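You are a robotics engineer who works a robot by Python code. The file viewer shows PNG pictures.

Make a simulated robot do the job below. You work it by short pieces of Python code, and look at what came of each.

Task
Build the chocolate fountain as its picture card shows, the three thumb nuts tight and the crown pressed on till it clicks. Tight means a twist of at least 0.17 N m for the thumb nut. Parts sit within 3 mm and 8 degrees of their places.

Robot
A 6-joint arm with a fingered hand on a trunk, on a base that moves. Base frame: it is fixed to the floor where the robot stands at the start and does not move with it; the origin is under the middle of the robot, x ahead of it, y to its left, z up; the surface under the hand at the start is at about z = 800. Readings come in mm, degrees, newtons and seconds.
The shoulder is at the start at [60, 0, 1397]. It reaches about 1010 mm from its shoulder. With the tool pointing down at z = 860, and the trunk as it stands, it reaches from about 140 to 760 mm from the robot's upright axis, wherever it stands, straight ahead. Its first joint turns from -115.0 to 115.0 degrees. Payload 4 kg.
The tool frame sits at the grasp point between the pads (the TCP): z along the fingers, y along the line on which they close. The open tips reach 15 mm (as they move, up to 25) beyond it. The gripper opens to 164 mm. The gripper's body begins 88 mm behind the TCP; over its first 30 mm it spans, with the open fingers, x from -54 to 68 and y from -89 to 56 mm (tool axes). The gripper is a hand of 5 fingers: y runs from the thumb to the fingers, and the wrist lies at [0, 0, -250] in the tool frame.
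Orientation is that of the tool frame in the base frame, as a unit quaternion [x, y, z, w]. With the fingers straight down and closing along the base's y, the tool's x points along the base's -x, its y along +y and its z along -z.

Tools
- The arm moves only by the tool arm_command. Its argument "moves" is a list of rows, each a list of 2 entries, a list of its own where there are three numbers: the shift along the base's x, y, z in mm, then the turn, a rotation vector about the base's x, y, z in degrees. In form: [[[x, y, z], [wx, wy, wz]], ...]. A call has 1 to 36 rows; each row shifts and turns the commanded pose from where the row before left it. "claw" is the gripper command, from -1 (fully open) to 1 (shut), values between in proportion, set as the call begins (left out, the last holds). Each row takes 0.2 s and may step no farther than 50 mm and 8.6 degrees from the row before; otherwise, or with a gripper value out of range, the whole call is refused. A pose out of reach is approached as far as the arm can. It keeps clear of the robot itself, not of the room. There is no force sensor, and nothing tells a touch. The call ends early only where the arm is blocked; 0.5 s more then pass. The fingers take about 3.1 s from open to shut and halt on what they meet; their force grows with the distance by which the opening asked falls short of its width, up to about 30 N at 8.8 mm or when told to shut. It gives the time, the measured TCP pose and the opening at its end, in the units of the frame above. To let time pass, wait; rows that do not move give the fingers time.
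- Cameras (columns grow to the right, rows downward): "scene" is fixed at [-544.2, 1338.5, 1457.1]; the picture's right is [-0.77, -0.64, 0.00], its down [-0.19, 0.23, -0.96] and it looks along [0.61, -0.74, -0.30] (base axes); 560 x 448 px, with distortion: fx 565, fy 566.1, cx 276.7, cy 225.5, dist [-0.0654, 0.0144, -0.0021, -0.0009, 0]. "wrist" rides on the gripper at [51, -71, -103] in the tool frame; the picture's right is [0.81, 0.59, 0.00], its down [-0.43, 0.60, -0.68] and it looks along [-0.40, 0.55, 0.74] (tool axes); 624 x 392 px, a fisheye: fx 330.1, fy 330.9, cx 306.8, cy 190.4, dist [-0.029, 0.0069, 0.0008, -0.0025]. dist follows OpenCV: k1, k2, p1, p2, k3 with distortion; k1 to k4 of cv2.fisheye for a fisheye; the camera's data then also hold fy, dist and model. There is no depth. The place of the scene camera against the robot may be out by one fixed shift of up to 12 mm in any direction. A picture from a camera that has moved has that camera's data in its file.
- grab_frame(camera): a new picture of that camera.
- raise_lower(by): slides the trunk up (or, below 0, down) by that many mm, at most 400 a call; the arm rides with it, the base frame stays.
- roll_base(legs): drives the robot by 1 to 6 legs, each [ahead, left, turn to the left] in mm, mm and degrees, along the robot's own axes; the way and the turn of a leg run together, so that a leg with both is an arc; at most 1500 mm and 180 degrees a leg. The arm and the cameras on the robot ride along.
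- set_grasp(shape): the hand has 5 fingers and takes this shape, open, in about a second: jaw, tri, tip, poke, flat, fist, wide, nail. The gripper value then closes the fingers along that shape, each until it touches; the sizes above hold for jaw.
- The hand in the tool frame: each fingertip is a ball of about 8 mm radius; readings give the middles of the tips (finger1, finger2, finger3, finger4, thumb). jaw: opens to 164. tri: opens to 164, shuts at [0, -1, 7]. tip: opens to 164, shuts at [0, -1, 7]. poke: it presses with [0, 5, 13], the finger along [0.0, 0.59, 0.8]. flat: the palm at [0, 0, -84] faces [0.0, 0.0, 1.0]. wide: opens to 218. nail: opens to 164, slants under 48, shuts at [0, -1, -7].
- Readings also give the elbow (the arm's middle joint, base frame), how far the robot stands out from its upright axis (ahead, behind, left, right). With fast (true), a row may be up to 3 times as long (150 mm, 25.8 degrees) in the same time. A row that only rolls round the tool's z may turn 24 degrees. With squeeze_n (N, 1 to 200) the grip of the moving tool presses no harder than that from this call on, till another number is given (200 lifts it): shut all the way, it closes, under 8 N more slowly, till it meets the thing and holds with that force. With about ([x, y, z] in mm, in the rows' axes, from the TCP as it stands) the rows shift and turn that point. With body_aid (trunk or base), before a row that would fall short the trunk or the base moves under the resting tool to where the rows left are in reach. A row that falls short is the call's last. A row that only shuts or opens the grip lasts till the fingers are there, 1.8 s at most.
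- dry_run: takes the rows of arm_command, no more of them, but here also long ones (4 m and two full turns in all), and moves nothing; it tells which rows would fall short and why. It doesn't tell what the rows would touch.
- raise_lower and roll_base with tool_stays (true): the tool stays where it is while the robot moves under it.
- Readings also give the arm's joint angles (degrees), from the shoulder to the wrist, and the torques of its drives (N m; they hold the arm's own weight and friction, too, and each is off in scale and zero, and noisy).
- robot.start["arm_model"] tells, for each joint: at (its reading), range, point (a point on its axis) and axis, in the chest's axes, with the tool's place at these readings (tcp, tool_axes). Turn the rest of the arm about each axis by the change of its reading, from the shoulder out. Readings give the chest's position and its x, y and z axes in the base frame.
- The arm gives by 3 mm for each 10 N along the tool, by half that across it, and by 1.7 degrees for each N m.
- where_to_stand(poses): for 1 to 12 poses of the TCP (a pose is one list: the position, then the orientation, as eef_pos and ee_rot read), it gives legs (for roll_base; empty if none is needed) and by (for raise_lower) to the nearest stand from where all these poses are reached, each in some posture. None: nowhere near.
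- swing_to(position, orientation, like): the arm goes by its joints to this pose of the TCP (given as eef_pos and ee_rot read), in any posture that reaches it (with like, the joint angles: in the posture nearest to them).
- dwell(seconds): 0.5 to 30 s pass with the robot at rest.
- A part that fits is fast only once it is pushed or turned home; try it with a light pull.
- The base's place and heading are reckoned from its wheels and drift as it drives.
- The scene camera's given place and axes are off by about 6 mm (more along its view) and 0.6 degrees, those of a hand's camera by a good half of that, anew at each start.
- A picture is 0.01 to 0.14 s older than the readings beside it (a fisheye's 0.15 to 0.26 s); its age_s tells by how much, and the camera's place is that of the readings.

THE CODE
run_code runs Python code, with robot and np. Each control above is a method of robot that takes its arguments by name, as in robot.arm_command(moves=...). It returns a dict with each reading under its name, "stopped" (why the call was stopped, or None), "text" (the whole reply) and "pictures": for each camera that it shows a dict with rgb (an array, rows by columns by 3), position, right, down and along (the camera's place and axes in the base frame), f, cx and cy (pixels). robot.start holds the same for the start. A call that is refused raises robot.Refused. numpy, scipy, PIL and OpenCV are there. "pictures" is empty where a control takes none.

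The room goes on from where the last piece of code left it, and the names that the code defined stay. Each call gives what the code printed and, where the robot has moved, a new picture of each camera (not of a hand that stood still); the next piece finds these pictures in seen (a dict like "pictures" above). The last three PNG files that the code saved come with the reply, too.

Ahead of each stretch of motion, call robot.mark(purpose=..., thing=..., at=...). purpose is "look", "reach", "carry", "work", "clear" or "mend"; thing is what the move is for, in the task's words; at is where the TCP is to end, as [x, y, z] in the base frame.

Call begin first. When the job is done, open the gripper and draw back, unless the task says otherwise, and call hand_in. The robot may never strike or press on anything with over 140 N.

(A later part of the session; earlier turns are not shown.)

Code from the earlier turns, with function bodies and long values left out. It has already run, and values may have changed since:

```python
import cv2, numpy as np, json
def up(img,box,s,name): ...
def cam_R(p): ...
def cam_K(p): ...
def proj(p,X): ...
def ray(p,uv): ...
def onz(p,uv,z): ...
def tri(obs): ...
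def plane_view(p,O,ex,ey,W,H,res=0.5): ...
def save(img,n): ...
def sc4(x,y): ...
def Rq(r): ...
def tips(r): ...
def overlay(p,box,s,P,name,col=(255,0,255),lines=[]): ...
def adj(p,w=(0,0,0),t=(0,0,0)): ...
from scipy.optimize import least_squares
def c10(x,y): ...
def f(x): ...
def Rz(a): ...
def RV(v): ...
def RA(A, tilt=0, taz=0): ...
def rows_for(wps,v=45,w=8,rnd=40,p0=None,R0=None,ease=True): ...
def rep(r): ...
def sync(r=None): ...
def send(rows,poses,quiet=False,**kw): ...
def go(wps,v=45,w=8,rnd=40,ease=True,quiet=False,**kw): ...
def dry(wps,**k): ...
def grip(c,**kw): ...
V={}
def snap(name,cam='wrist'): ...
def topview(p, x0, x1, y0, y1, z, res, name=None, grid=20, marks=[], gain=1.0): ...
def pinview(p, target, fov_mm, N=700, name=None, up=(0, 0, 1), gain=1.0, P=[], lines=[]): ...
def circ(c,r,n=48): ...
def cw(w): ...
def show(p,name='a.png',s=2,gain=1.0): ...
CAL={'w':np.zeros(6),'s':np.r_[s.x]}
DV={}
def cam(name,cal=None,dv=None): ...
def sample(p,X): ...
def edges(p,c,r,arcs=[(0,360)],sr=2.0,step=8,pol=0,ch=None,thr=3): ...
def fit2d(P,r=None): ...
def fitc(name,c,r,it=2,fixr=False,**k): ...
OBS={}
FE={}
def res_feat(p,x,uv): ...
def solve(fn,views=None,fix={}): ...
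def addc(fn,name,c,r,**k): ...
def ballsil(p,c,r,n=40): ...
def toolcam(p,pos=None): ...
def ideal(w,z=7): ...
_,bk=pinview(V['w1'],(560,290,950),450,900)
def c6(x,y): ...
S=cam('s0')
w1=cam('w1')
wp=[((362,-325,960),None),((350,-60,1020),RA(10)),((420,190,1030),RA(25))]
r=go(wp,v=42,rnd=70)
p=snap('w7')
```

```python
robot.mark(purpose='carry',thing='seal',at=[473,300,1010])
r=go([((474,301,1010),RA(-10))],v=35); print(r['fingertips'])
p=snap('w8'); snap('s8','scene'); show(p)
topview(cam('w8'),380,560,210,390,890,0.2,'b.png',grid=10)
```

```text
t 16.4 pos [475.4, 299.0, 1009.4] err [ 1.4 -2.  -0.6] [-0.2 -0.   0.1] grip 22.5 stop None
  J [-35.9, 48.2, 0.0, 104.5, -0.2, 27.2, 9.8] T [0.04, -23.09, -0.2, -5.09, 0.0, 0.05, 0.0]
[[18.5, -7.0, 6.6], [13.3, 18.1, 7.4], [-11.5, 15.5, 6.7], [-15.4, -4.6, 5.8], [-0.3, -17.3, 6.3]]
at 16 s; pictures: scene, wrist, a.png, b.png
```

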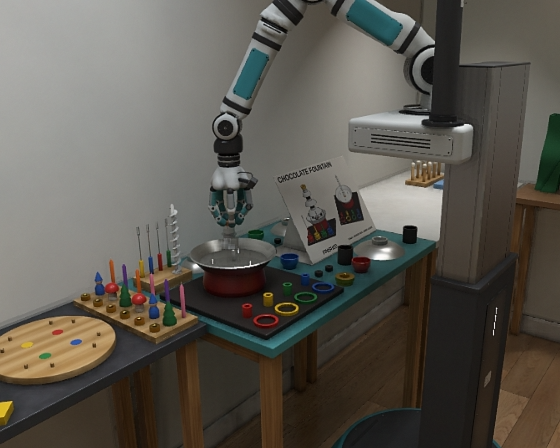

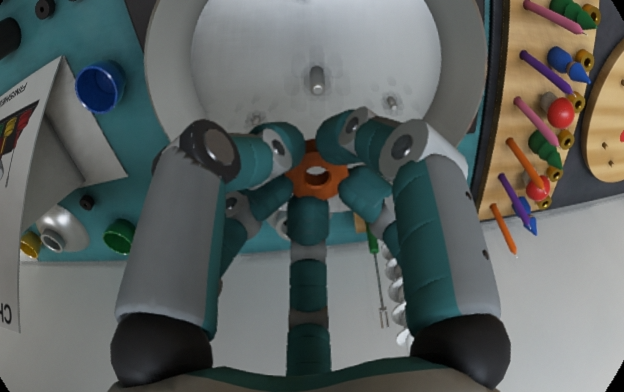

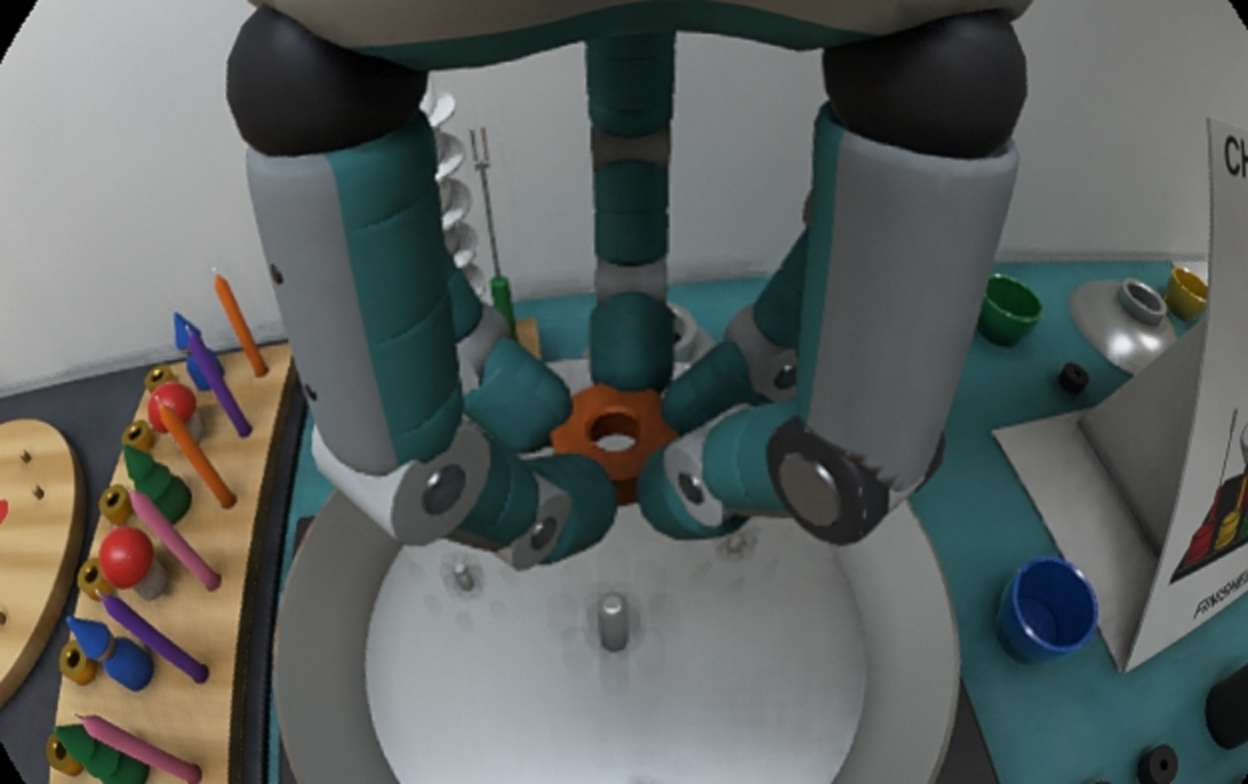

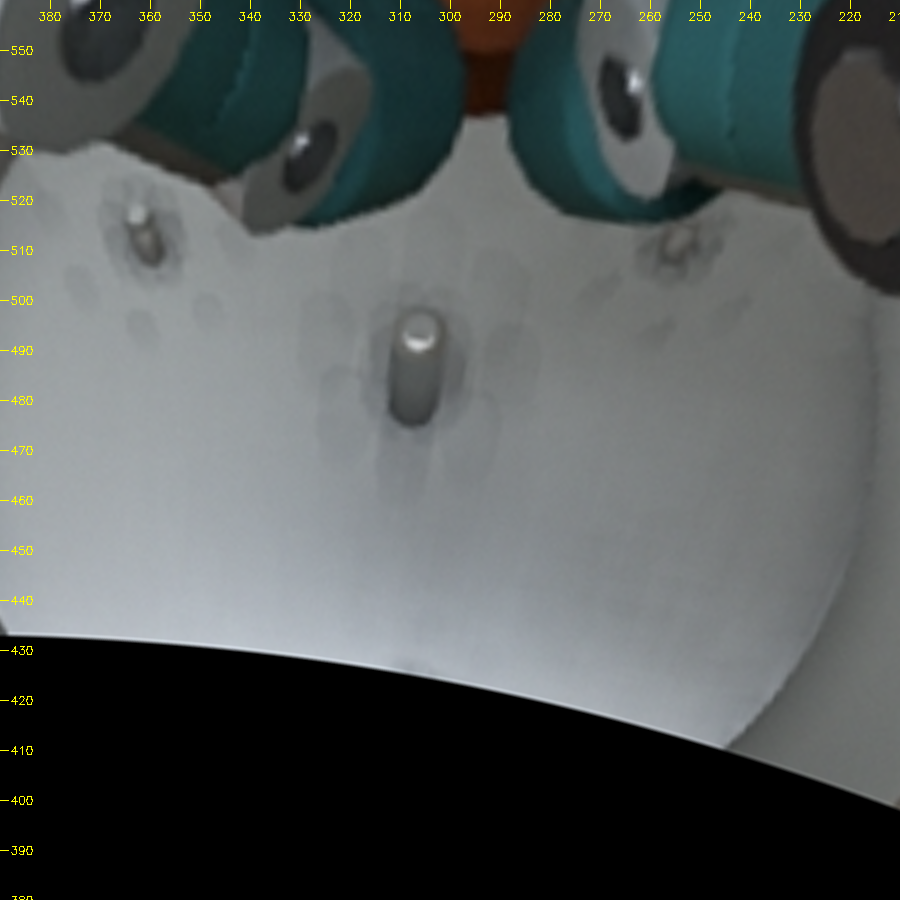

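```python
a=topview(cam('w7'),220,620,30,460,818,0.5,grid=20); b=topview(cam('w8'),220,620,30,460,818,0.5,grid=20)
save(np.hstack([a,b]),'a.png')
a=topview(cam('w0'),200,420,-80,460,818,0.5,grid=20); b=topview(cam('w1'),200,420,-80,460,818,0.5,grid=20); c=topview(cam('s0'),200,420,-80,460,818,0.5,grid=20)
save(np.vstack([a,b,c]),'b.png')
a=topview(cam('w7'),330,630,160,460,925,0.5,grid=20); b=topview(cam('w8'),330,630,160,460,925,0.5,grid=20); c=topview(cam('s0'),330,630,160,460,925,0.5,grid=20)
save(np.hstack([a,b,c]),'c.png')
```

```text
at 16 s; pictures: a.png, b.png, c.png
```

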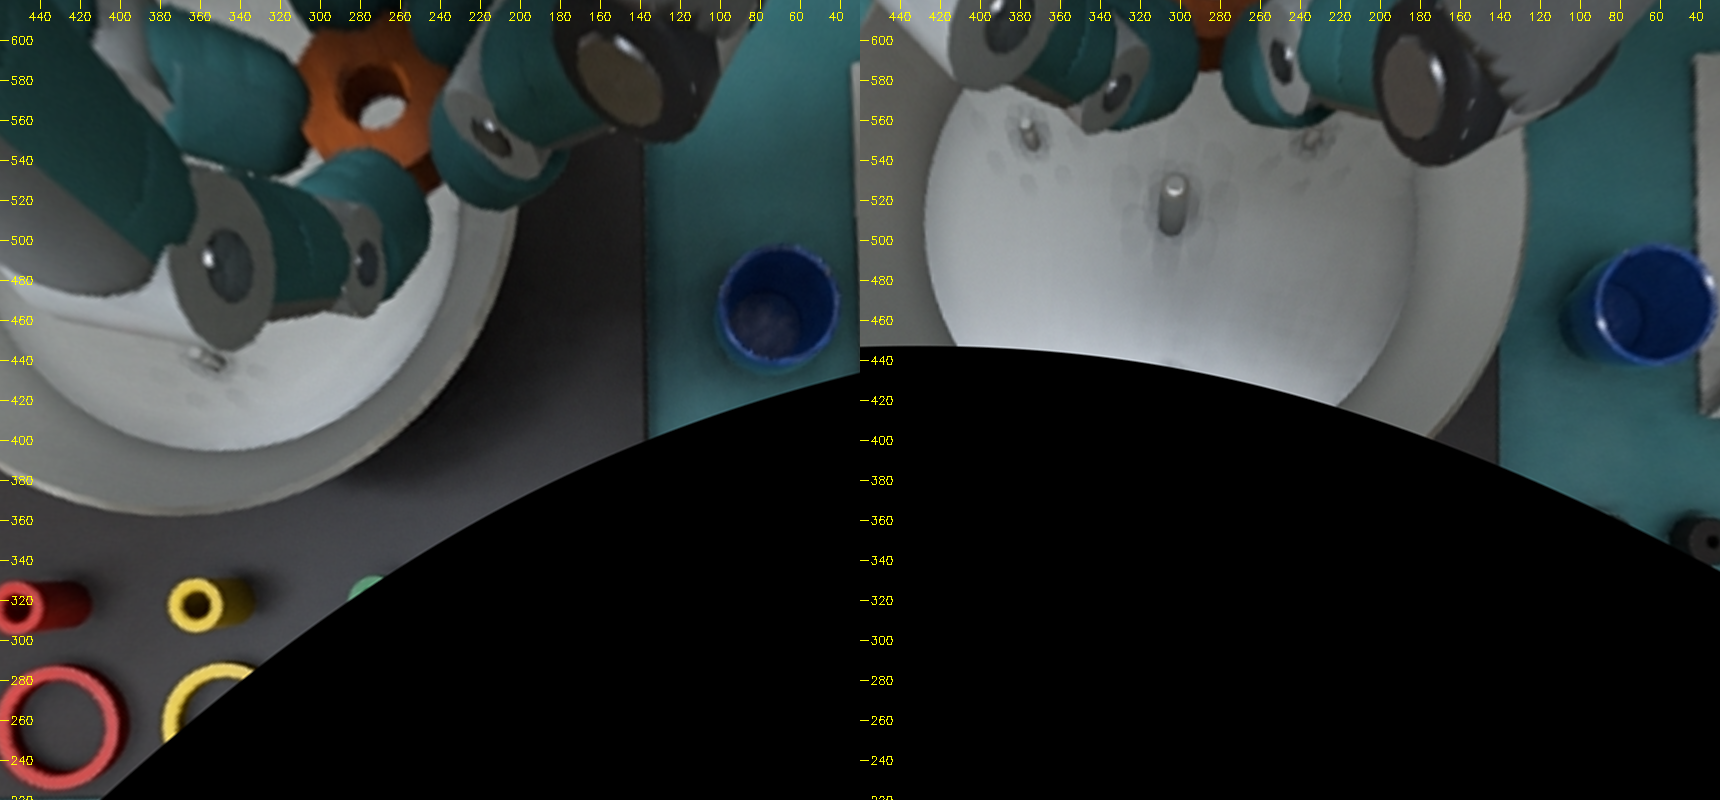

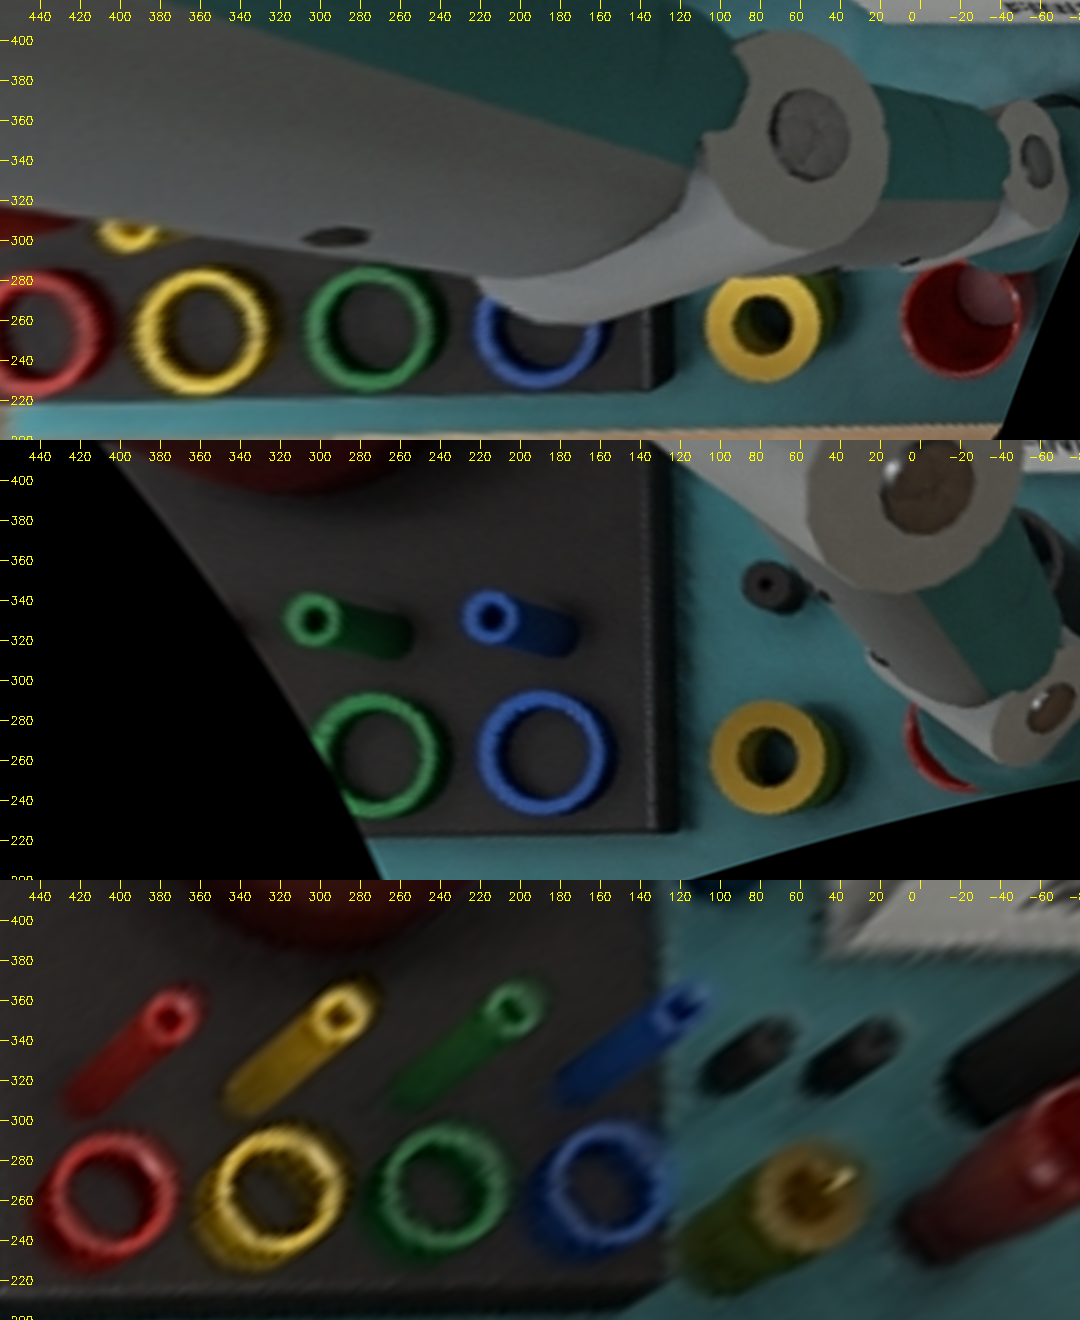

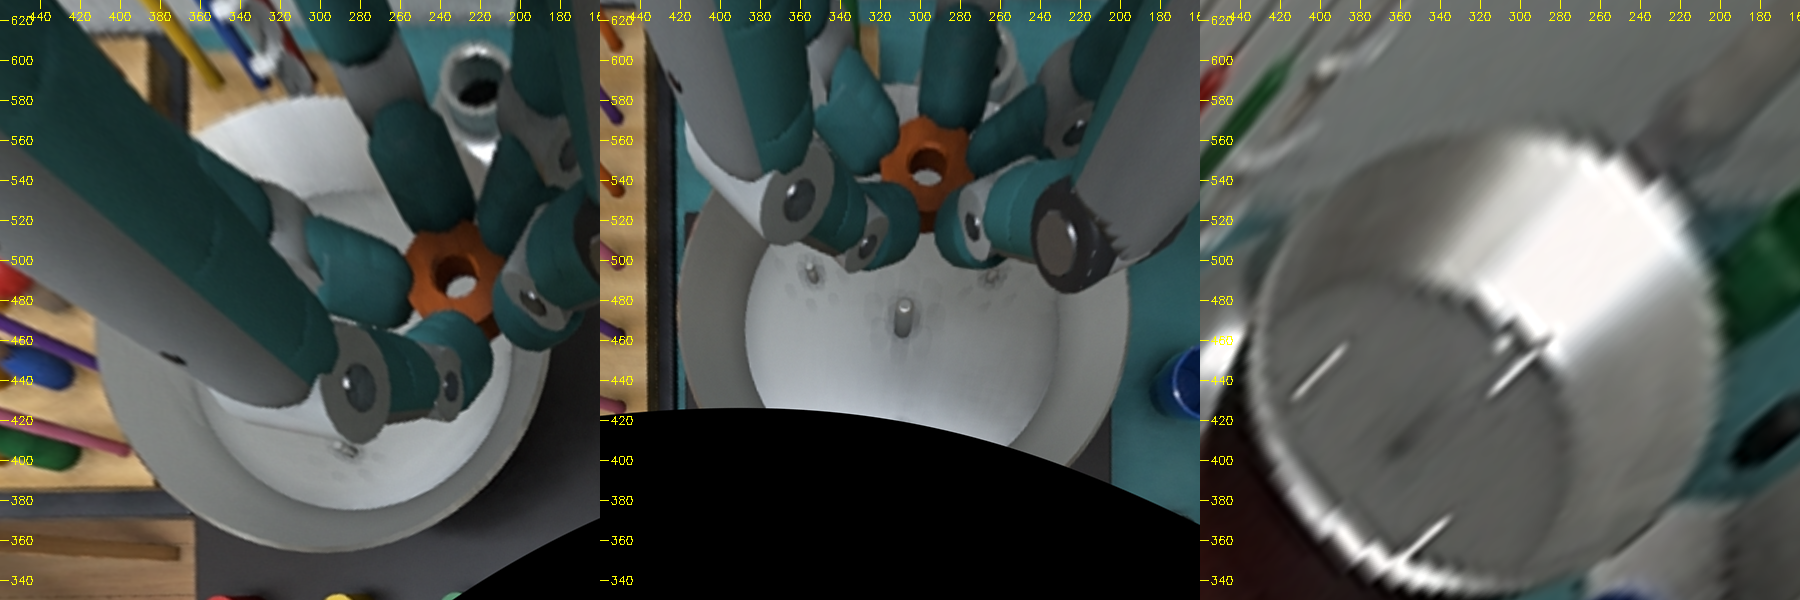

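```python
import io,contextlib
def quiet(f,*a,**k):
    with contextlib.redirect_stdout(io.StringIO()): return f(*a,**k)
Rr=(1,0,0);Gg=(0,1,0);Bb=(0,0,1)
L=[('rim','w7',(468,299,925),114,dict(arcs=[(135,262),(0,30)],sr=4,step=4)),
('rim','w8',(476,308,925),113,dict(arcs=[(78,112),(245,280)],sr=3,step=3,pol=-1)),
('rim','s0',(450,316,925),117,dict(arcs=[(-130,-20),(30,200)],sr=6,step=4,pol=-1)),
('floor','w7',(455,287,925),80,dict(arcs=[(125,255),(0,20)],sr=4,step=4,pol=-1)),
('floor','w8',(464,309,925),79,dict(arcs=[(62,118),(230,285)],sr=3,step=3)),
('cupB','w7',(467,70,818),30,dict(arcs=[(-100,100)],sr=3,ch=(0,1,-1),pol=1)),
('cupB','w8',(468,63,818),30,dict(arcs=[(-65,30),(190,225)],sr=3,step=4,ch=(0,1,-1),pol=1)),
('ringR','w0',(254,444,818),31,dict(sr=3,ch=Rr,pol=-1,arcs=[(30,330)])),
('ringY','w0',(254,359,818),31,dict(sr=3,ch=Rr,pol=-1)),
('ringG','w0',(256,274,818),31,dict(sr=3,ch=Gg,pol=-1,arcs=[(30,330)])),
('ringG','w1',(262,274,818),31,dict(sr=3,ch=Gg,pol=-1,arcs=[(-170,50)])),
('ringB','w0',(257,190,818),31,dict(sr=3,ch=Bb,pol=-1,arcs=[(70,270)])),
('ringB','w1',(264,189,818),31,dict(sr=3,ch=Bb,pol=-1)),
('ringR','w7',(257,431,818),31,dict(sr=3,ch=Rr,pol=-1)),
('ringY','w7',(258,347,818),31,dict(sr=3,ch=Rr,pol=-1,arcs=[(-25,95)],step=4,fixr=True)),
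('ringR','s0',(262,405,818),32,dict(sr=5,ch=Rr,pol=-1)),
('ringY','s0',(264,321,818),32,dict(sr=5,ch=Rr,pol=-1)),
('ringG','s0',(266,239,818),32,dict(sr=5,ch=Gg,pol=-1)),
('ringB','s0',(267,157,818),32,dict(sr=5,ch=Bb,pol=-1)),
('crown','w0',(258,78,818),28.5,dict(sr=3,ch=Rr,pol=-1,arcs=[(45,315)])),
('crown','w1',(261,77,818),28.5,dict(sr=3,ch=Rr,pol=-1)),
('crown','s0',(261,55,818),28.5,dict(sr=5,ch=Rr,pol=-1)),
]
for fn,v,c,r,k in L:
    try: print(fn,end=' '); addc(fn,v,c,r,**k)
    except Exception as e: print('fail',e)
def addp(fn,v,X):
    OBS.setdefault(fn,{})[v]=proj(cam(v),X); FE.setdefault(fn,np.array(X,float))
def adduv(fn,v,uv,X0=None):
    OBS.setdefault(fn,{})[v]=np.array([uv],float)
    if X0 is not None: FE.setdefault(fn,np.array(X0,float))
for fn,v,X in [('sockG','w1',(330.3,302.7,818)),('sockB','w1',(331.3,214.2,818)),('sockY','w7',(317.5,362,818)),('sockR','w7',(317,451.7,818)),('sockR','s0',(351,375,818)),('sockY','s0',(351.5,290,818)),('sockG','s0',(354.5,204,818)),('sockB','s0',(356,118,818)),
  ('nut1','w1',(348,77.3,818)),('nut1','s0',(340,76,818)),('nut2','w8',(349,34,818)),('nut2','s0',(340,21,818))]: addp(fn,v,X)
for fn in OBS:
    if len(OBS[fn])>1: solve(fn)
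```

```text
rim w7 c [468.09 298.52 925.  ] r 114.33 n 37 / 40 mad 0.19
rim w8 c [475.93 309.15 925.  ] r 113.03 n 15 / 19 mad 0.11
rim s0 c [450.61 317.87 925.  ] r 118.21 n 22 / 22 mad 0.41
floor w7 c [454.86 284.07 925.  ] r 79.44 n 33 / 33 mad 0.12
floor w8 c [465.72 308.93 925.  ] r 78.66 n 32 / 34 mad 0.22
cupB w7 c [467.78  70.44 818.  ] r 30.7 n 25 / 25 mad 0.32
cupB w8 c [468.15  61.75 818.  ] r 30.68 n 25 / 33 mad 0.05
ringR w0 c [253.44 443.05 818.  ] r 31.47 n 23 / 23 mad 0.4
ringY w0 c [253.99 359.08 818.  ] r 31.22 n 33 / 33 mad 0.48
ringG w0 c [255.78 275.61 818.  ] r 31.29 n 34 / 34 mad 0.7
ringG w1 c [262.33 273.62 818.  ] r 31.09 n 28 / 28 mad 0.32
ringB w0 c [257.63 191.63 818.  ] r 31.32 n 25 / 25 mad 0.35
ringB w1 c [263.81 189.63 818.  ] r 31.0 n 45 / 45 mad 0.55
ringR w7 c [256.31 431.96 818.  ] r 30.87 n 45 / 45 mad 0.19
ringY w7 c [257.42 347.8  818.  ] r 31 n 29 / 29 mad 0.1
ringR s0 c [262.64 404.05 818.  ] r 30.91 n 34 / 34 mad 0.54
ringY s0 c [264.73 320.9  818.  ] r 30.98 n 28 / 28 mad 0.29
ringG s0 c [266.39 238.05 818.  ] r 30.7 n 25 / 25 mad 0.52
ringB s0 c [268.35 156.47 818.  ] r 31.39 n 23 / 23 mad 0.48
crown w0 c [257.85  78.83 818.  ] r 28.46 n 34 / 34 mad 0.27
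crown w1 c [261.62  76.39 818.  ] r 28.47 n 42 / 45 mad 0.16
crown s0 c [262.31  54.85 818.  ] r 27.62 n 7 / 10 mad 0.12
seal_o [ 370.36 -333.6   806.28   14.34] {'w2': 0.83, 'w1': 1.07, 'w3': 0.4}
seal_i [ 370.4  -333.67  805.04    5.76] {'w2': 0.8, 'w1': 1.02, 'w3': 0.83}
rim [475.05 307.47 912.59 120.36] {'w7': 0.79, 'w8': 3.58, 's0': 3.73}
floor [477.18 307.93 886.87  94.42] {'w7': 0.48, 'w8': 2.06}
cupB [464.11  73.58 831.    29.06] {'w7': 1.32, 'w8': 0.94}
ringR [258.66 422.5  828.57  29.83] {'w0': 0.53, 'w7': 0.29, 's0': 3.06}
ringY [259.27 340.73 828.9   30.67] {'w0': 0.53, 'w7': 0.28, 's0': 2.93}
ringG [260.19 259.31 829.27  30.36] {'w0': 0.73, 'w1': 0.33, 's0': 3.13}
ringB [262.03 179.65 827.51  30.4 ] {'w0': 0.69, 'w1': 0.37, 's0': 2.86}
crown [260.61  72.31 824.36  27.88] {'w0': 0.81, 'w1': 0.64, 's0': 4.74}
sockG [319.13 258.27 848.9 ] {'w1': 0.99, 's0': 2.85}
sockB [320.57 177.11 848.8 ] {'w1': 0.71, 's0': 2.92}
sockY [319.11 342.7  846.82] {'w7': 0.32, 's0': 4.44}
sockR [318.59 423.84 847.05] {'w7': 0.4, 's0': 4.6}
nut1 [347.16  76.64 818.24] {'w1': 0.56, 's0': 2.58}
nut2 [348.01  29.   813.44] {'w8': 0.5, 's0': 4.79}
at 16 s; pictures: none, as the robot has not moved
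```

```python
TL=np.array([551,21,1065.]); BL=np.array([412,21,799.]); ex=np.array([0.0,-1,0]); ey=(BL-TL)/np.linalg.norm(BL-TL)
cv_={n:plane_view(cam(n),TL,ex,ey,430,305,0.7) for n in('w0','w1','w2','w3','w7','s0')}
save(np.vstack([np.hstack([cv_[n] for n in('w0','w1','w2')]),np.hstack([cv_[n] for n in('w3','w7','s0')])]),'a.png')
```

```text
at 16 s; pictures: a.png
```

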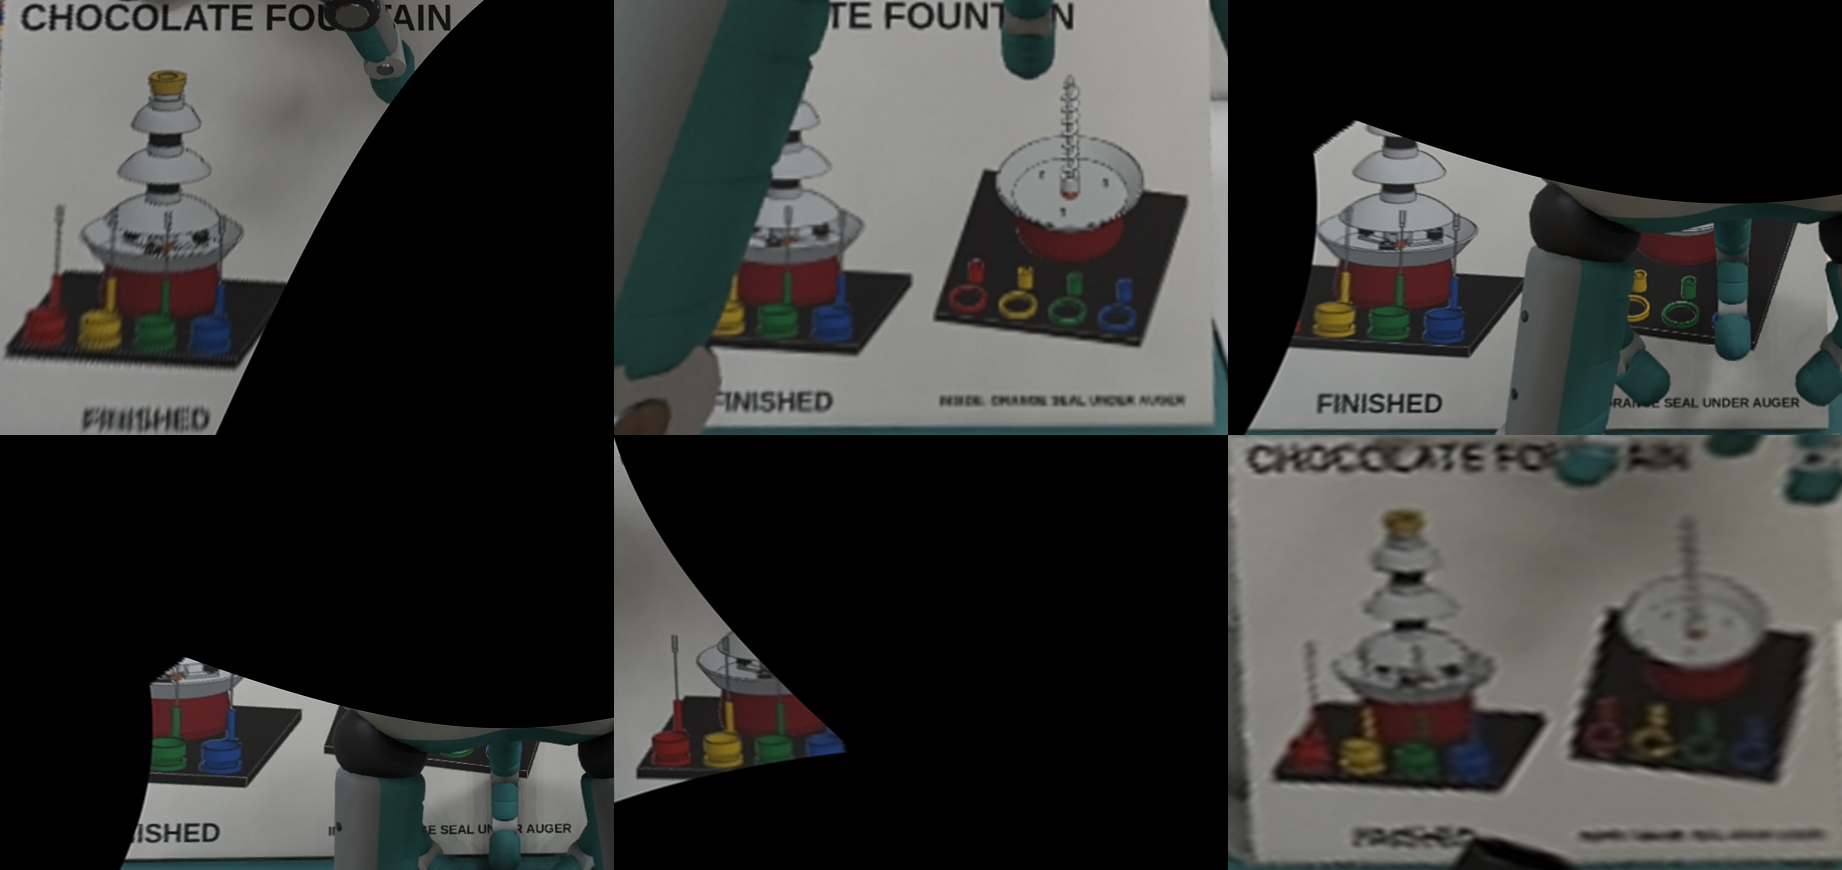

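```python
def cardX(x,y): return TL+ex*x*0.7+ey*y*0.7
PT={'cF':({'w2':(172,403),'w1':(178,401),'w3':(180,398),'w0':(167,418),'s0':(208,402)},(36,14)),
'cA':({'w2':(540,402),'w1':(541,400),'w3':(540,394),'s0':(572,399)},(34,10)),
'cG':({'w2':(160,318),'w1':(163,318),'w3':(165,315),'w0':(154,326),'w7':(160,312),'s0':(184,320)},(28,22)),
'cM':({'w2':(245,345),'w1':(247,343),'w3':(250,340),'s0':(280,343)},(22,20)),
'cS':({'w2':(173,244),'w1':(174,241),'w0':(166,247),'s0':(187,243)},(34,22)),
'cT':({'w0':(300,20),'w1':(297,14)},(32,13)),
'cR':({'w0':(46,323),'w7':(56,312),'s0':(80,318)},(30,26)),
'cY':({'w2':(460,305),'w1':(461,305),'s0':(485,305)},(24,22))}
gray={n:cv2.cvtColor(cv_[n],cv2.COLOR_RGB2GRAY).astype(np.float32) for n in cv_}
for fn,(d,(hw,hh)) in PT.items():
    ref=list(d)[0]; x,y=d[ref]; t=cv2.GaussianBlur(gray[ref],(0,0),1.2)[y-hh:y+hh+1,x-hw:x+hw+1]
    addp(fn,ref,cardX(x,y)); out=[]
    for v,(a,b) in list(d.items())[1:]:
        M=np.array([[1,0,a-hw],[0,1,b-hh]],np.float32)
        try:
            cc,M=cv2.findTransformECC(t if v!='s0' else cv2.GaussianBlur(gray[ref],(0,0),2.5)[y-hh:y+hh+1,x-hw:x+hw+1],gray[v],M,cv2.MOTION_AFFINE if v!='s0' else cv2.MOTION_TRANSLATION,(3,100,1e-5),None,3)
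            q=M@[hw,hh,1]; out.append((v,np.round(q-[a,b],1).tolist(),round(cc,2)))
            if cc>0.8 and np.abs(q-[a,b]).max()<7: addp(fn,v,cardX(*q))
        except Exception as e: out.append((v,'fail'))
    print(fn,out)
from scipy.sparse import lil_matrix
EXTRA=[]  # functions(cal)->residuals
def BA(sig_t=0.6,sig_r=0.1,feats=None,verbose=True,fixcal=False):
    fs=[f for f in (feats or OBS) if len(OBS[f])>1]; vs=sorted({v for f in fs for v in OBS[f] if V[v]['model']=='fisheye'})
    x0=np.concatenate([CAL['w'],CAL['s']]+[DV.get(v,np.zeros(6)) for v in vs]+[FE[f] for f in fs])
    iv={v:12+6*i for i,v in enumerate(vs)}; k=12+6*len(vs); jf={}
    for f in fs: jf[f]=k; k+=len(FE[f])
    c0=np.r_[CAL['w'],CAL['s']]
    def blocks(x):
        cal={'w':x[:6],'s':x[6:12]}; cs={v:cam(v,cal,x[iv[v]:iv[v]+6]) for v in vs}; sc_=cam('s0',cal)
        B=[((x[:12]-c0)*1000 if fixcal else np.r_[x[:3]/0.35,x[3:6]/2.5,x[6:9]/0.6,x[9:12]/9],list(range(12)),'prior')]
        for v in vs: B.append((np.r_[x[iv[v]:iv[v]+3]/sig_r,x[iv[v]+3:iv[v]+6]/sig_t],list(range(iv[v],iv[v]+6)),'pv'))
        for f in fs:
            idx=list(range(jf[f],jf[f]+len(FE[f])))
            for v,u in OBS[f].items():
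                if v in cs: B.append((res_feat(cs[v],x[idx],u),idx+list(range(6))+list(range(iv[v],iv[v]+6)),(f,v)))
                else: B.append((res_feat(sc_,x[idx],u),idx+list(range(6,12)),(f,v)))
        for e in EXTRA: B.append((e(cal),list(range(12)),'extra'))
        return B
    B=blocks(x0); n=sum(len(b[0]) for b in B); Sp=lil_matrix((n,len(x0)),dtype=int); i=0
    for b in B:
        for j in b[1]: Sp[i:i+len(b[0]),j]=1
        i+=len(b[0])
    from scipy.optimize._numdiff import approx_derivative,group_columns
    fun=lambda x: np.concatenate([b[0] for b in blocks(x)]); Sp=Sp.tocsr(); g=group_columns(Sp)
    jac=lambda x: approx_derivative(fun,x,method='2-point',abs_step=1e-4,sparsity=(Sp,g)).toarray()
    s=least_squares(fun,x0,jac=jac,loss='soft_l1',max_nfev=25); x=s.x
    CAL['w'],CAL['s']=x[:6].copy(),x[6:12].copy(); sd=np.sqrt(np.diag(np.linalg.pinv(s.jac.T@s.jac)))
    for v in vs: DV[v]=x[iv[v]:iv[v]+6].copy()
    for f in fs: FE[f]=x[jf[f]:jf[f]+len(FE[f])].copy()
    print('cost',round(s.cost,1),'w',np.round(x[:6],2),'sd',np.round(sd[:6],2),'s',np.round(x[6:12],2))
    if verbose:
        for v in vs: print(' ',v,np.round(DV[v],2))
        for f in fs: print(' ',f,np.round(FE[f],1),np.round(sd[jf[f]:jf[f]+3],1))
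    print(' bad',[(b[2],round(float(np.sqrt(np.mean(b[0]**2))),1)) for b in blocks(x) if np.sqrt(np.mean(b[0]**2))>1.5])
for fn in PT:
    if len(OBS[fn])>1: quiet(solve,fn)
BA()
```

```text
cF [('w1', [-1.4, -0.0], 0.97), ('w3', [-3.1, -0.4], 0.98), ('w0', [-0.4, 1.1], 0.88), ('s0', [-3.7, -0.1], 0.8)]
cA [('w1', [-1.2, -0.1], 0.87), ('w3', [1.3, -0.7], 0.67), ('s0', [-9.9, 0.7], 0.84)]
cG [('w1', [-0.5, -2.3], 0.98), ('w3', [2.7, -0.6], 0.78), ('w0', [0.2, 1.4], 0.97), ('w7', [-1.4, -2.4], 0.86), ('s0', [3.0, -1.0], 0.89)]
cM [('w1', [0.5, -0.5], 1.0), ('w3', [0.4, 0.5], 1.0), ('s0', [-6.3, 2.2], 0.99)]
cS [('w1', [-0.8, -0.2], 0.97), ('w0', [0.4, 1.0], 0.98), ('s0', [3.0, 2.5], 0.93)]
cT [('w1', 'fail')]
cR [('w7', [1.5, -1.0], 0.99), ('s0', [1.1, -2.8], 0.99)]
cY [('w1', [-0.5, -3.2], 0.78), ('s0', [-4.7, 0.1], 0.75)]
cost 62.9 w [ 0.19 -0.21  0.13 -1.68 -1.85 -2.6 ] sd [0.12 0.12 0.11 1.42 2.66 2.95] s [ 0.53  0.14 -0.62  4.68 30.28 -4.03]
  w0 [-0.01  0.04  0.04  0.04 -0.77  0.22]
  w1 [-0.03  0.02 -0.01 -0.09  0.88 -0.85]
  w2 [ 0.02 -0.04 -0.04  0.17  0.07  0.38]
  w3 [-0.09  0.    0.68  0.21 -0.44 -0.18]
  w7 [ 0.21 -0.01 -0.32  0.18  1.58 -0.34]
  w8 [-0.02  0.05 -0.01 -0.93 -0.4   0.66]
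  seal_o [ 366.2 -335.5  807.6   14.2] [1.9 1.5 4.1]
  seal_i [ 366.2 -335.6  806.6    5.7] [1.9 1.5 4.1]
  rim [476.1 306.2 910.6 122.1] [1.7 1.5 3.9]
  floor [475.5 305.2 888.3  94.3] [1.7 1.5 3.9]
  cupB [457.6  72.7 834.3  29.1] [1.6 1.6 4.2]
  ringR [257.1 429.  822.   30.6] [1.8 1.9 3.9]
  ringY [257.7 345.6 822.4  30.5] [1.7 1.7 3.8]
  ringG [259.  263.5 822.7  30.5] [1.7 1.6 3.8]
  ringB [260.2 181.2 822.5  30.6] [1.6 1.5 3.8]
  crown [258.2  72.7 819.3  28.2] [1.6 1.4 3.8]
  sockG [319.6 264.2 842.5] [2.  2.3 4. ]
  sockB [320.2 181.2 842.7] [1.9 2.1 4. ]
  sockY [318.2 346.2 841.3] [1.8 1.9 4.1]
  sockR [318.4 429.1 841.5] [1.9 2.2 4. ]
  nut1 [346.4  79.  812. ] [1.8 1.9 4.1]
  nut2 [341.7  28.4 815.4] [1.7 2.7 4.5]
  cF [ 415.6 -106.1  818.6] [1.6 1.4 3.8]
  cA [ 414.7 -359.   819.2] [3.2 1.7 5.1]
  cG [444.6 -95.5 869.1] [1.5 1.3 3.8]
  cM [ 435.  -155.7  853.3] [1.8 1.6 3.9]
  cS [ 470.1 -102.2  913.7] [1.5 1.4 3.8]
  cR [446.  -21.3 871.6] [1.5 1.4 3.8]
 bad [('pv', 2.8), ('pv', 1.9), (('cG', 'w7'), 2.9)]
at 16 s; pictures: none, as the robot has not moved
```

```python
def shift(a,b,box):
    x0,y0,x1,y1=box; A=cv2.cvtColor(V[a]['rgb'],cv2.COLOR_RGB2GRAY).astype(np.float32); B=cv2.cvtColor(V[b]['rgb'],cv2.COLOR_RGB2GRAY).astype(np.float32)
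    M=np.array([[1,0,x0],[0,1,y0]],np.float32); cc,M=cv2.findTransformECC(A[y0:y1,x0:x1],B,M,cv2.MOTION_TRANSLATION,(3,100,1e-5),None,3)
    return np.round([M[0,2]-x0,M[1,2]-y0,cc],2)
for b in('s2','s3','s8'):
    print(b,[shift('s1',b,bx) for bx in[(300,205,340,248),(335,195,362,230),(250,280,335,330),(274,168,310,188)]])
save(np.hstack([cv2.resize(V[n]['rgb'][150:280,265:420],None,fx=5,fy=5,interpolation=cv2.INTER_CUBIC) for n in('s1','s8')]),'a.png')
```

```text
s2 [array([-0.  ,  0.03,  1.  ]), array([0.01, 0.1 , 0.99]), array([-0.01, -0.01,  1.  ]), array([0.01, 0.03, 0.99])]
s3 [array([-1.09, -0.24,  0.98]), array([-1.93, -0.4 ,  0.99]), array([-0.01, -0.01,  1.  ]), array([-1.2 ,  0.02,  0.97])]
s8 [array([-1.42, -0.35,  0.96]), array([-2.59, -0.56,  0.98]), array([-0.02,  0.01,  1.  ]), array([-1.74,  0.03,  0.77])]
at 16 s; pictures: a.png
```

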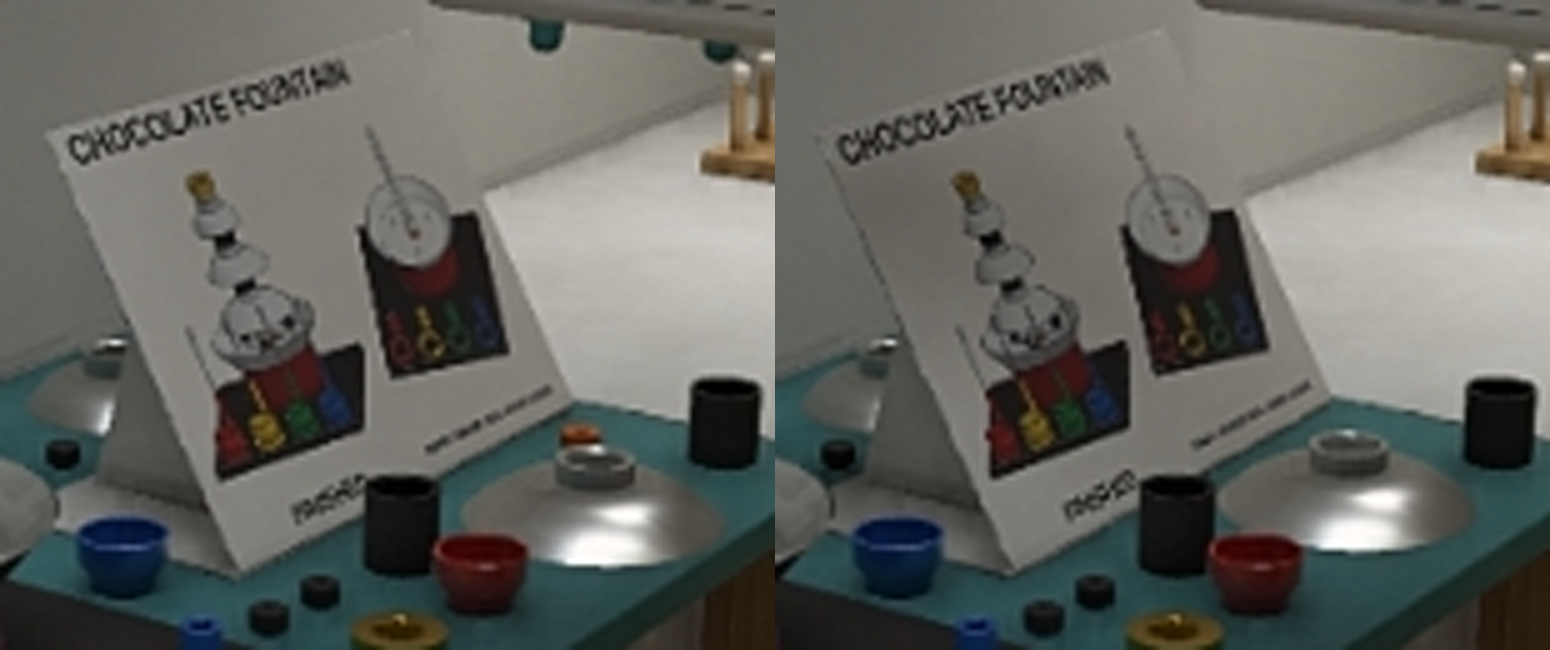

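```python
for fn in PT:
    for v in('w3','w7'): OBS[fn].pop(v,None)
DV.clear()
BA(sig_t=0.02,sig_r=0.005,verbose=False)
BA(sig_t=0.2,sig_r=0.03,verbose=False)
BA()
M0=np.array([51.4,-70.7,-103])
for n in V:
    if n[0]=='w':
        p=V[n]; r=p['r']; R=Rq(r); print(n,np.round(R.T@(p['position']-r['eef_pos']),1),r['eef_pos'],p['position'],p['along'],p['right'])
```

```text
cost 87.0 w [ 0.55 -0.09 -0.16 -2.1   0.41 -0.44] sd [0.04 0.04 0.05 0.42 1.73 1.87] s [ 0.75 -0.02 -0.17 -4.06 17.26 -6.23]
 bad []
cost 65.1 w [ 0.43 -0.18 -0.1  -1.14 -0.84 -1.38] sd [0.07 0.07 0.08 0.91 1.97 2.14] s [ 0.58  0.23 -0.35 -0.97 25.75 -3.81]
 bad [('pv', 1.8), ('pv', 2.1)]
cost 46.4 w [ 0.28 -0.24 -0.06 -0.73 -1.68 -2.17] sd [0.12 0.13 0.13 1.4  2.45 2.68] s [ 0.57  0.18 -0.47 -0.36 29.26 -3.17]
  w0 [-0.01  0.07  0.01 -0.12 -0.64  0.19]
  w1 [-0.03  0.04 -0.02 -0.12  0.79 -1.02]
  w2 [-0.05 -0.03  0.02  0.12 -0.18  0.17]
  w3 [-0.   -0.01 -0.    0.3  -0.07 -0.13]
  w7 [ 0.18 -0.02 -0.15  0.47  0.53 -0.05]
  w8 [-0.05  0.04  0.08 -1.03 -0.26  0.46]
  seal_o [ 365.3 -335.1  809.    14. ] [1.8 1.4 3.9]
  seal_i [ 365.1 -335.2  808.1    5.6] [1.9 1.4 3.9]
  rim [476.1 306.8 909.4 122.5] [1.6 1.4 3.6]
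  floor [475.7 305.9 886.7  94.7] [1.6 1.4 3.7]
  cupB [458.8  71.7 832.8  29.3] [1.6 1.9 4.1]
  ringR [255.7 428.3 820.2  30.6] [1.8 1.8 3.6]
  ringY [256.7 344.9 820.7  30.6] [1.6 1.6 3.6]
  ringG [257.8 263.1 821.1  30.4] [1.6 1.5 3.6]
  ringB [259.  181.  821.1  30.6] [1.5 1.4 3.6]
  crown [257.2  72.6 818.   28.2] [1.4 1.3 3.5]
  sockG [318.2 263.9 840.8] [1.9 2.2 3.8]
  sockB [319.  181.1 841.2] [1.8 2.1 3.8]
  sockY [317.3 345.8 839.6] [1.7 1.8 3.8]
  sockR [317.2 428.8 839.9] [1.9 2.2 3.8]
  nut1 [345.4  79.1 810.5] [1.7 1.9 3.8]
  nut2 [342.3  25.8 813.1] [1.7 3.  4.4]
  cF [ 414.7 -105.7  817.1] [1.5 1.4 3.7]
  cA [ 413.9 -358.3  819.8] [3.1 1.6 4.9]
  cG [443.7 -94.9 867.5] [1.4 1.4 3.6]
  cM [ 434.1 -154.8  851.9] [1.7 1.6 3.6]
  cS [ 469.5 -101.4  912.2] [1.4 1.4 3.6]
  cR [445.2 -20.  869.2] [1.5 1.8 3.9]
 bad []
w0 [  50.8  -69.9 -101.3] [494.3, -158.2, 1085.9] [ 443.6 -228.2 1187.2] [ 0.3988  0.5477 -0.7355] [-8.086e-01  5.883e-01 -3.000e-04]
w1 [  51.5  -69.3 -102.8] [287.7, -270.6, 1124.9] [ 201.4 -269.  1227.7] [ 0.6777 -0.0029 -0.7354] [ 0.0019  1.     -0.0022]
w2 [  52.8  -68.4 -101.5] [362.7, -335.0, 883.2] [ 276.5 -331.9  984.8] [ 0.675  -0.0051 -0.7378] [ 0.003   1.     -0.0042]
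w3 [  52.5  -70.8 -103.7] [367.5, -333.7, 818.2] [ 279.3 -332.3  921.8] [ 0.6767 -0.0042 -0.7362] [ 0.0028  1.     -0.0031]
w4 [  53.3  -70.3 -102.3] [367.5, -336.1, 817.4] [ 279.3 -333.7  919.7] [ 0.6778 -0.0026 -0.7353] [ 0.0017  1.     -0.0021]
w5 [  51.6  -70.4 -103.2] [367.7, -335.3, 815.7] [ 280.4 -334.3  918.9] [ 0.678  -0.0034 -0.735 ] [ 0.0028  1.     -0.0019]
w6 [  51.1  -70.1 -102.3] [368.0, -334.7, 850.8] [ 281.5 -333.9  953.3] [ 0.6779 -0.0056 -0.7351] [ 0.0033  1.     -0.0046]
w7 [  51.7  -68.7 -102.4] [416.2, 188.4, 1029.8] [ 337.6  153.4 1132.2] [ 0.6136  0.2834 -0.737 ] [-0.4215  0.9069 -0.0023]
w8 [  53.7  -69.4 -103.7] [475.4, 299.0, 1009.4] [ 389.4  316.9 1113. ] [ 0.6679 -0.1176 -0.7349] [ 0.1702  0.9854 -0.0029]
at 16 s; pictures: none, as the robot has not moved
```

```python
BA(sig_t=0.5,sig_r=0.06,verbose=False)
MOUNT=np.array([51.8,-70.1,-102.8])
MC=np.array([[0.8090,0.5878,0],[-0.4326,0.5955,-0.6769],[-0.3979,0.5476,0.7361]]); U,_,Vt=np.linalg.svd(MC); MC=U@Vt
def tcam(name):
    # calibrated camera in the tool frame
    q=dict(V[name]); q['position']=MOUNT.copy(); q['right'],q['down'],q['along']=MC
    return adj(q,MC.T@CAL['w'][:3],MC.T@CAL['w'][3:6])
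def toolpose(name):
    c=cam(name); t=tcam(name); R=cam_R(c).T@cam_R(t); return c['position']-R@t['position'],R
def circ3(c,n,r,N=60):
    n=np.array(n,float)/np.linalg.norm(n); u=np.cross(n,[0,1,0]); u/=np.linalg.norm(u); v=np.cross(n,u); a=np.linspace(0,2*np.pi,N)
    return np.array(c)+r*(np.cos(a)[:,None]*u+np.sin(a)[:,None]*v)
t=tcam('w8')
a=overlay(t,(275,125,355,205),12,[],'a.png',lines=[circ3((2,1.5,7),(0,0,1),14),circ3((2,1.5,7),(0,0,1),5.6),circ3((2,1.5,17),(0,0,1),14),circ3((2,1.5,17),(0,0,1),5.6)])
b=overlay(cam('w8'),(277,40,357,120),12,[],'b.png',lines=[circ((475.7,306,887),5),circ((475.7,306,919),5)])
save(np.hstack([a,b]),'a.png'); import os; os.remove('b.png')
print(toolpose('w8'),FE['floor'],FE['rim'])
```

```text
cost 50.6 w [ 0.29 -0.23 -0.08 -0.5  -1.5  -2.04] sd [0.1  0.12 0.11 1.23 2.33 2.56] s [ 0.56  0.19 -0.44 -0.55 28.64 -3.42]
 bad []
(array([ 474.23099705,  300.85329145, 1010.71317473]), array([[-4.42277081e-01,  8.96877990e-01,  9.24109105e-04],
       [ 8.96870444e-01,  4.42277249e-01, -3.77377937e-03],
       [-3.79333209e-03, -8.40249982e-04, -9.99992452e-01]])) [475.92298946 306.15234977 886.32244434  94.83025431] [476.15182225 307.03922227 909.19396258 122.54426065]
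at 16 s; pictures: a.png
```

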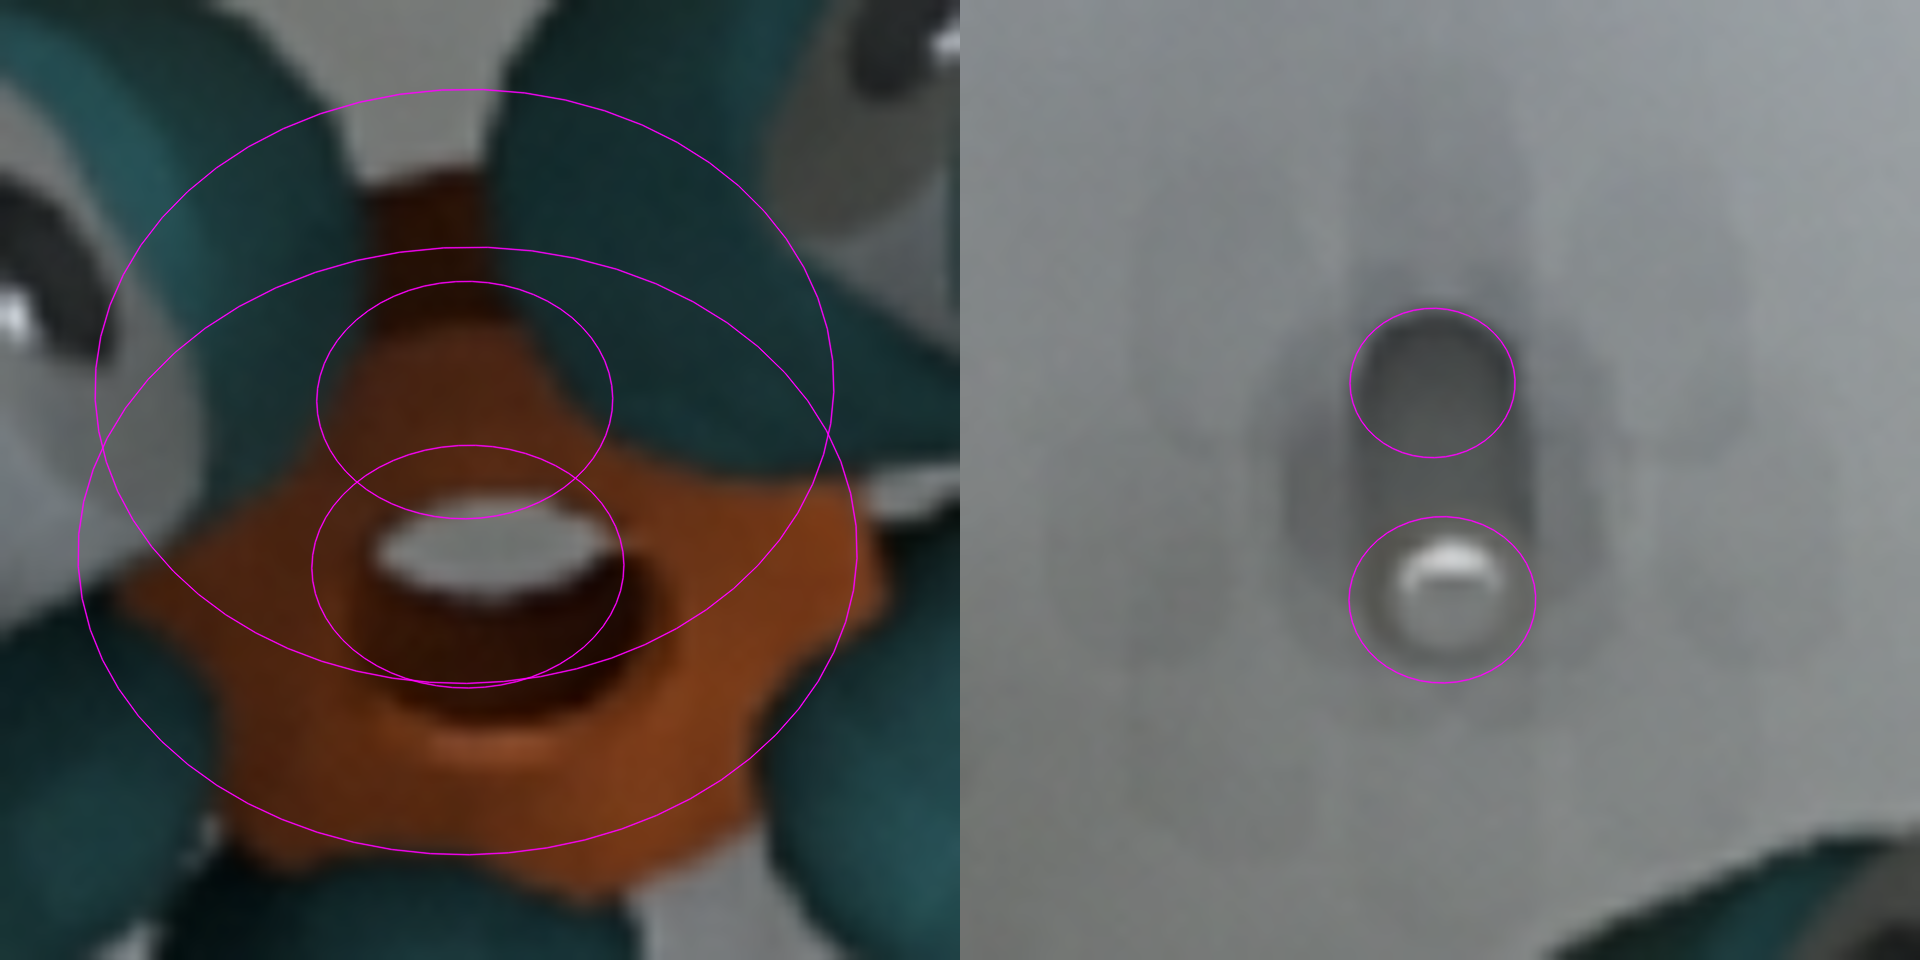

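```python
def crop2uv(P,x0,y0,s): return (np.array(P,float)+.5)/s-.5+[x0,y0]
def fit_axis(t,rings,c0,n0=(0,0,1),tsig=20,prior=None):
    # rings: list of (offset along n, radius, uv points)
    def nn(x): return RV([x[3],x[4],0])@np.array(n0,float)
    def f(x):
        n=nn(x); out=[]
        for h,r,uv in rings:
            c=x[:3]+h*n; d=ray(t,uv); s_=((c-t['position'])@n)/(d@n); P=t['position']+d*s_[:,None]
            out.append((np.linalg.norm(P-c,axis=1)-r)/0.2)
        return np.r_[np.concatenate(out),x[3:5]/tsig,[] if prior is None else prior(x)]
    s=least_squares(f,np.r_[c0,0,0],loss='soft_l1'); sd=np.sqrt(np.diag(np.linalg.pinv(s.jac.T@s.jac)))
    print('fit',np.round(s.x,2),'sd',np.round(sd,2),'rms',round(float(np.sqrt(np.mean(s.fun**2))*0.2),2)); return s.x[:3],nn(s.x)
cu=lambda P: crop2uv(P,275,125,12)
rings=[(0,14,cu([(118,595),(862,490),(890,590),(740,838),(650,880),(590,905),(235,845),(290,872),(400,328),(480,320)])),
(10,14,cu([(375,187),(420,174),(475,167)])),
(0.8,5.6,cu([(380,545),(420,510),(490,492),(560,505),(610,535),(360,650),(420,710),(500,730),(600,700),(650,630)])),
(9.2,5.6,cu([(385,565),(430,590),(490,600),(560,585),(605,555)]))]
c,n=fit_axis(t,rings,(2,1.5,7))
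P,R=toolpose('w8'); print('top',P+R@c,'bottom',P+R@(c+10*n),'n',R@n)
overlay(t,(275,125,355,205),10,[],'a.png',lines=[circ3(c+h*n,n,r) for h,r,_ in rings]);
```

```text
fit [ 0.58  5.78  8.66 -0.66 -2.67] sd [0.32 0.45 0.7  0.66 0.82] rms 0.19
top [ 479.16163882  303.90014788 1002.04266695] bottom [479.47980722 303.49530324 992.05593227] n [ 0.03181684 -0.04048446 -0.99867347]
at 16 s; pictures: a.png
```

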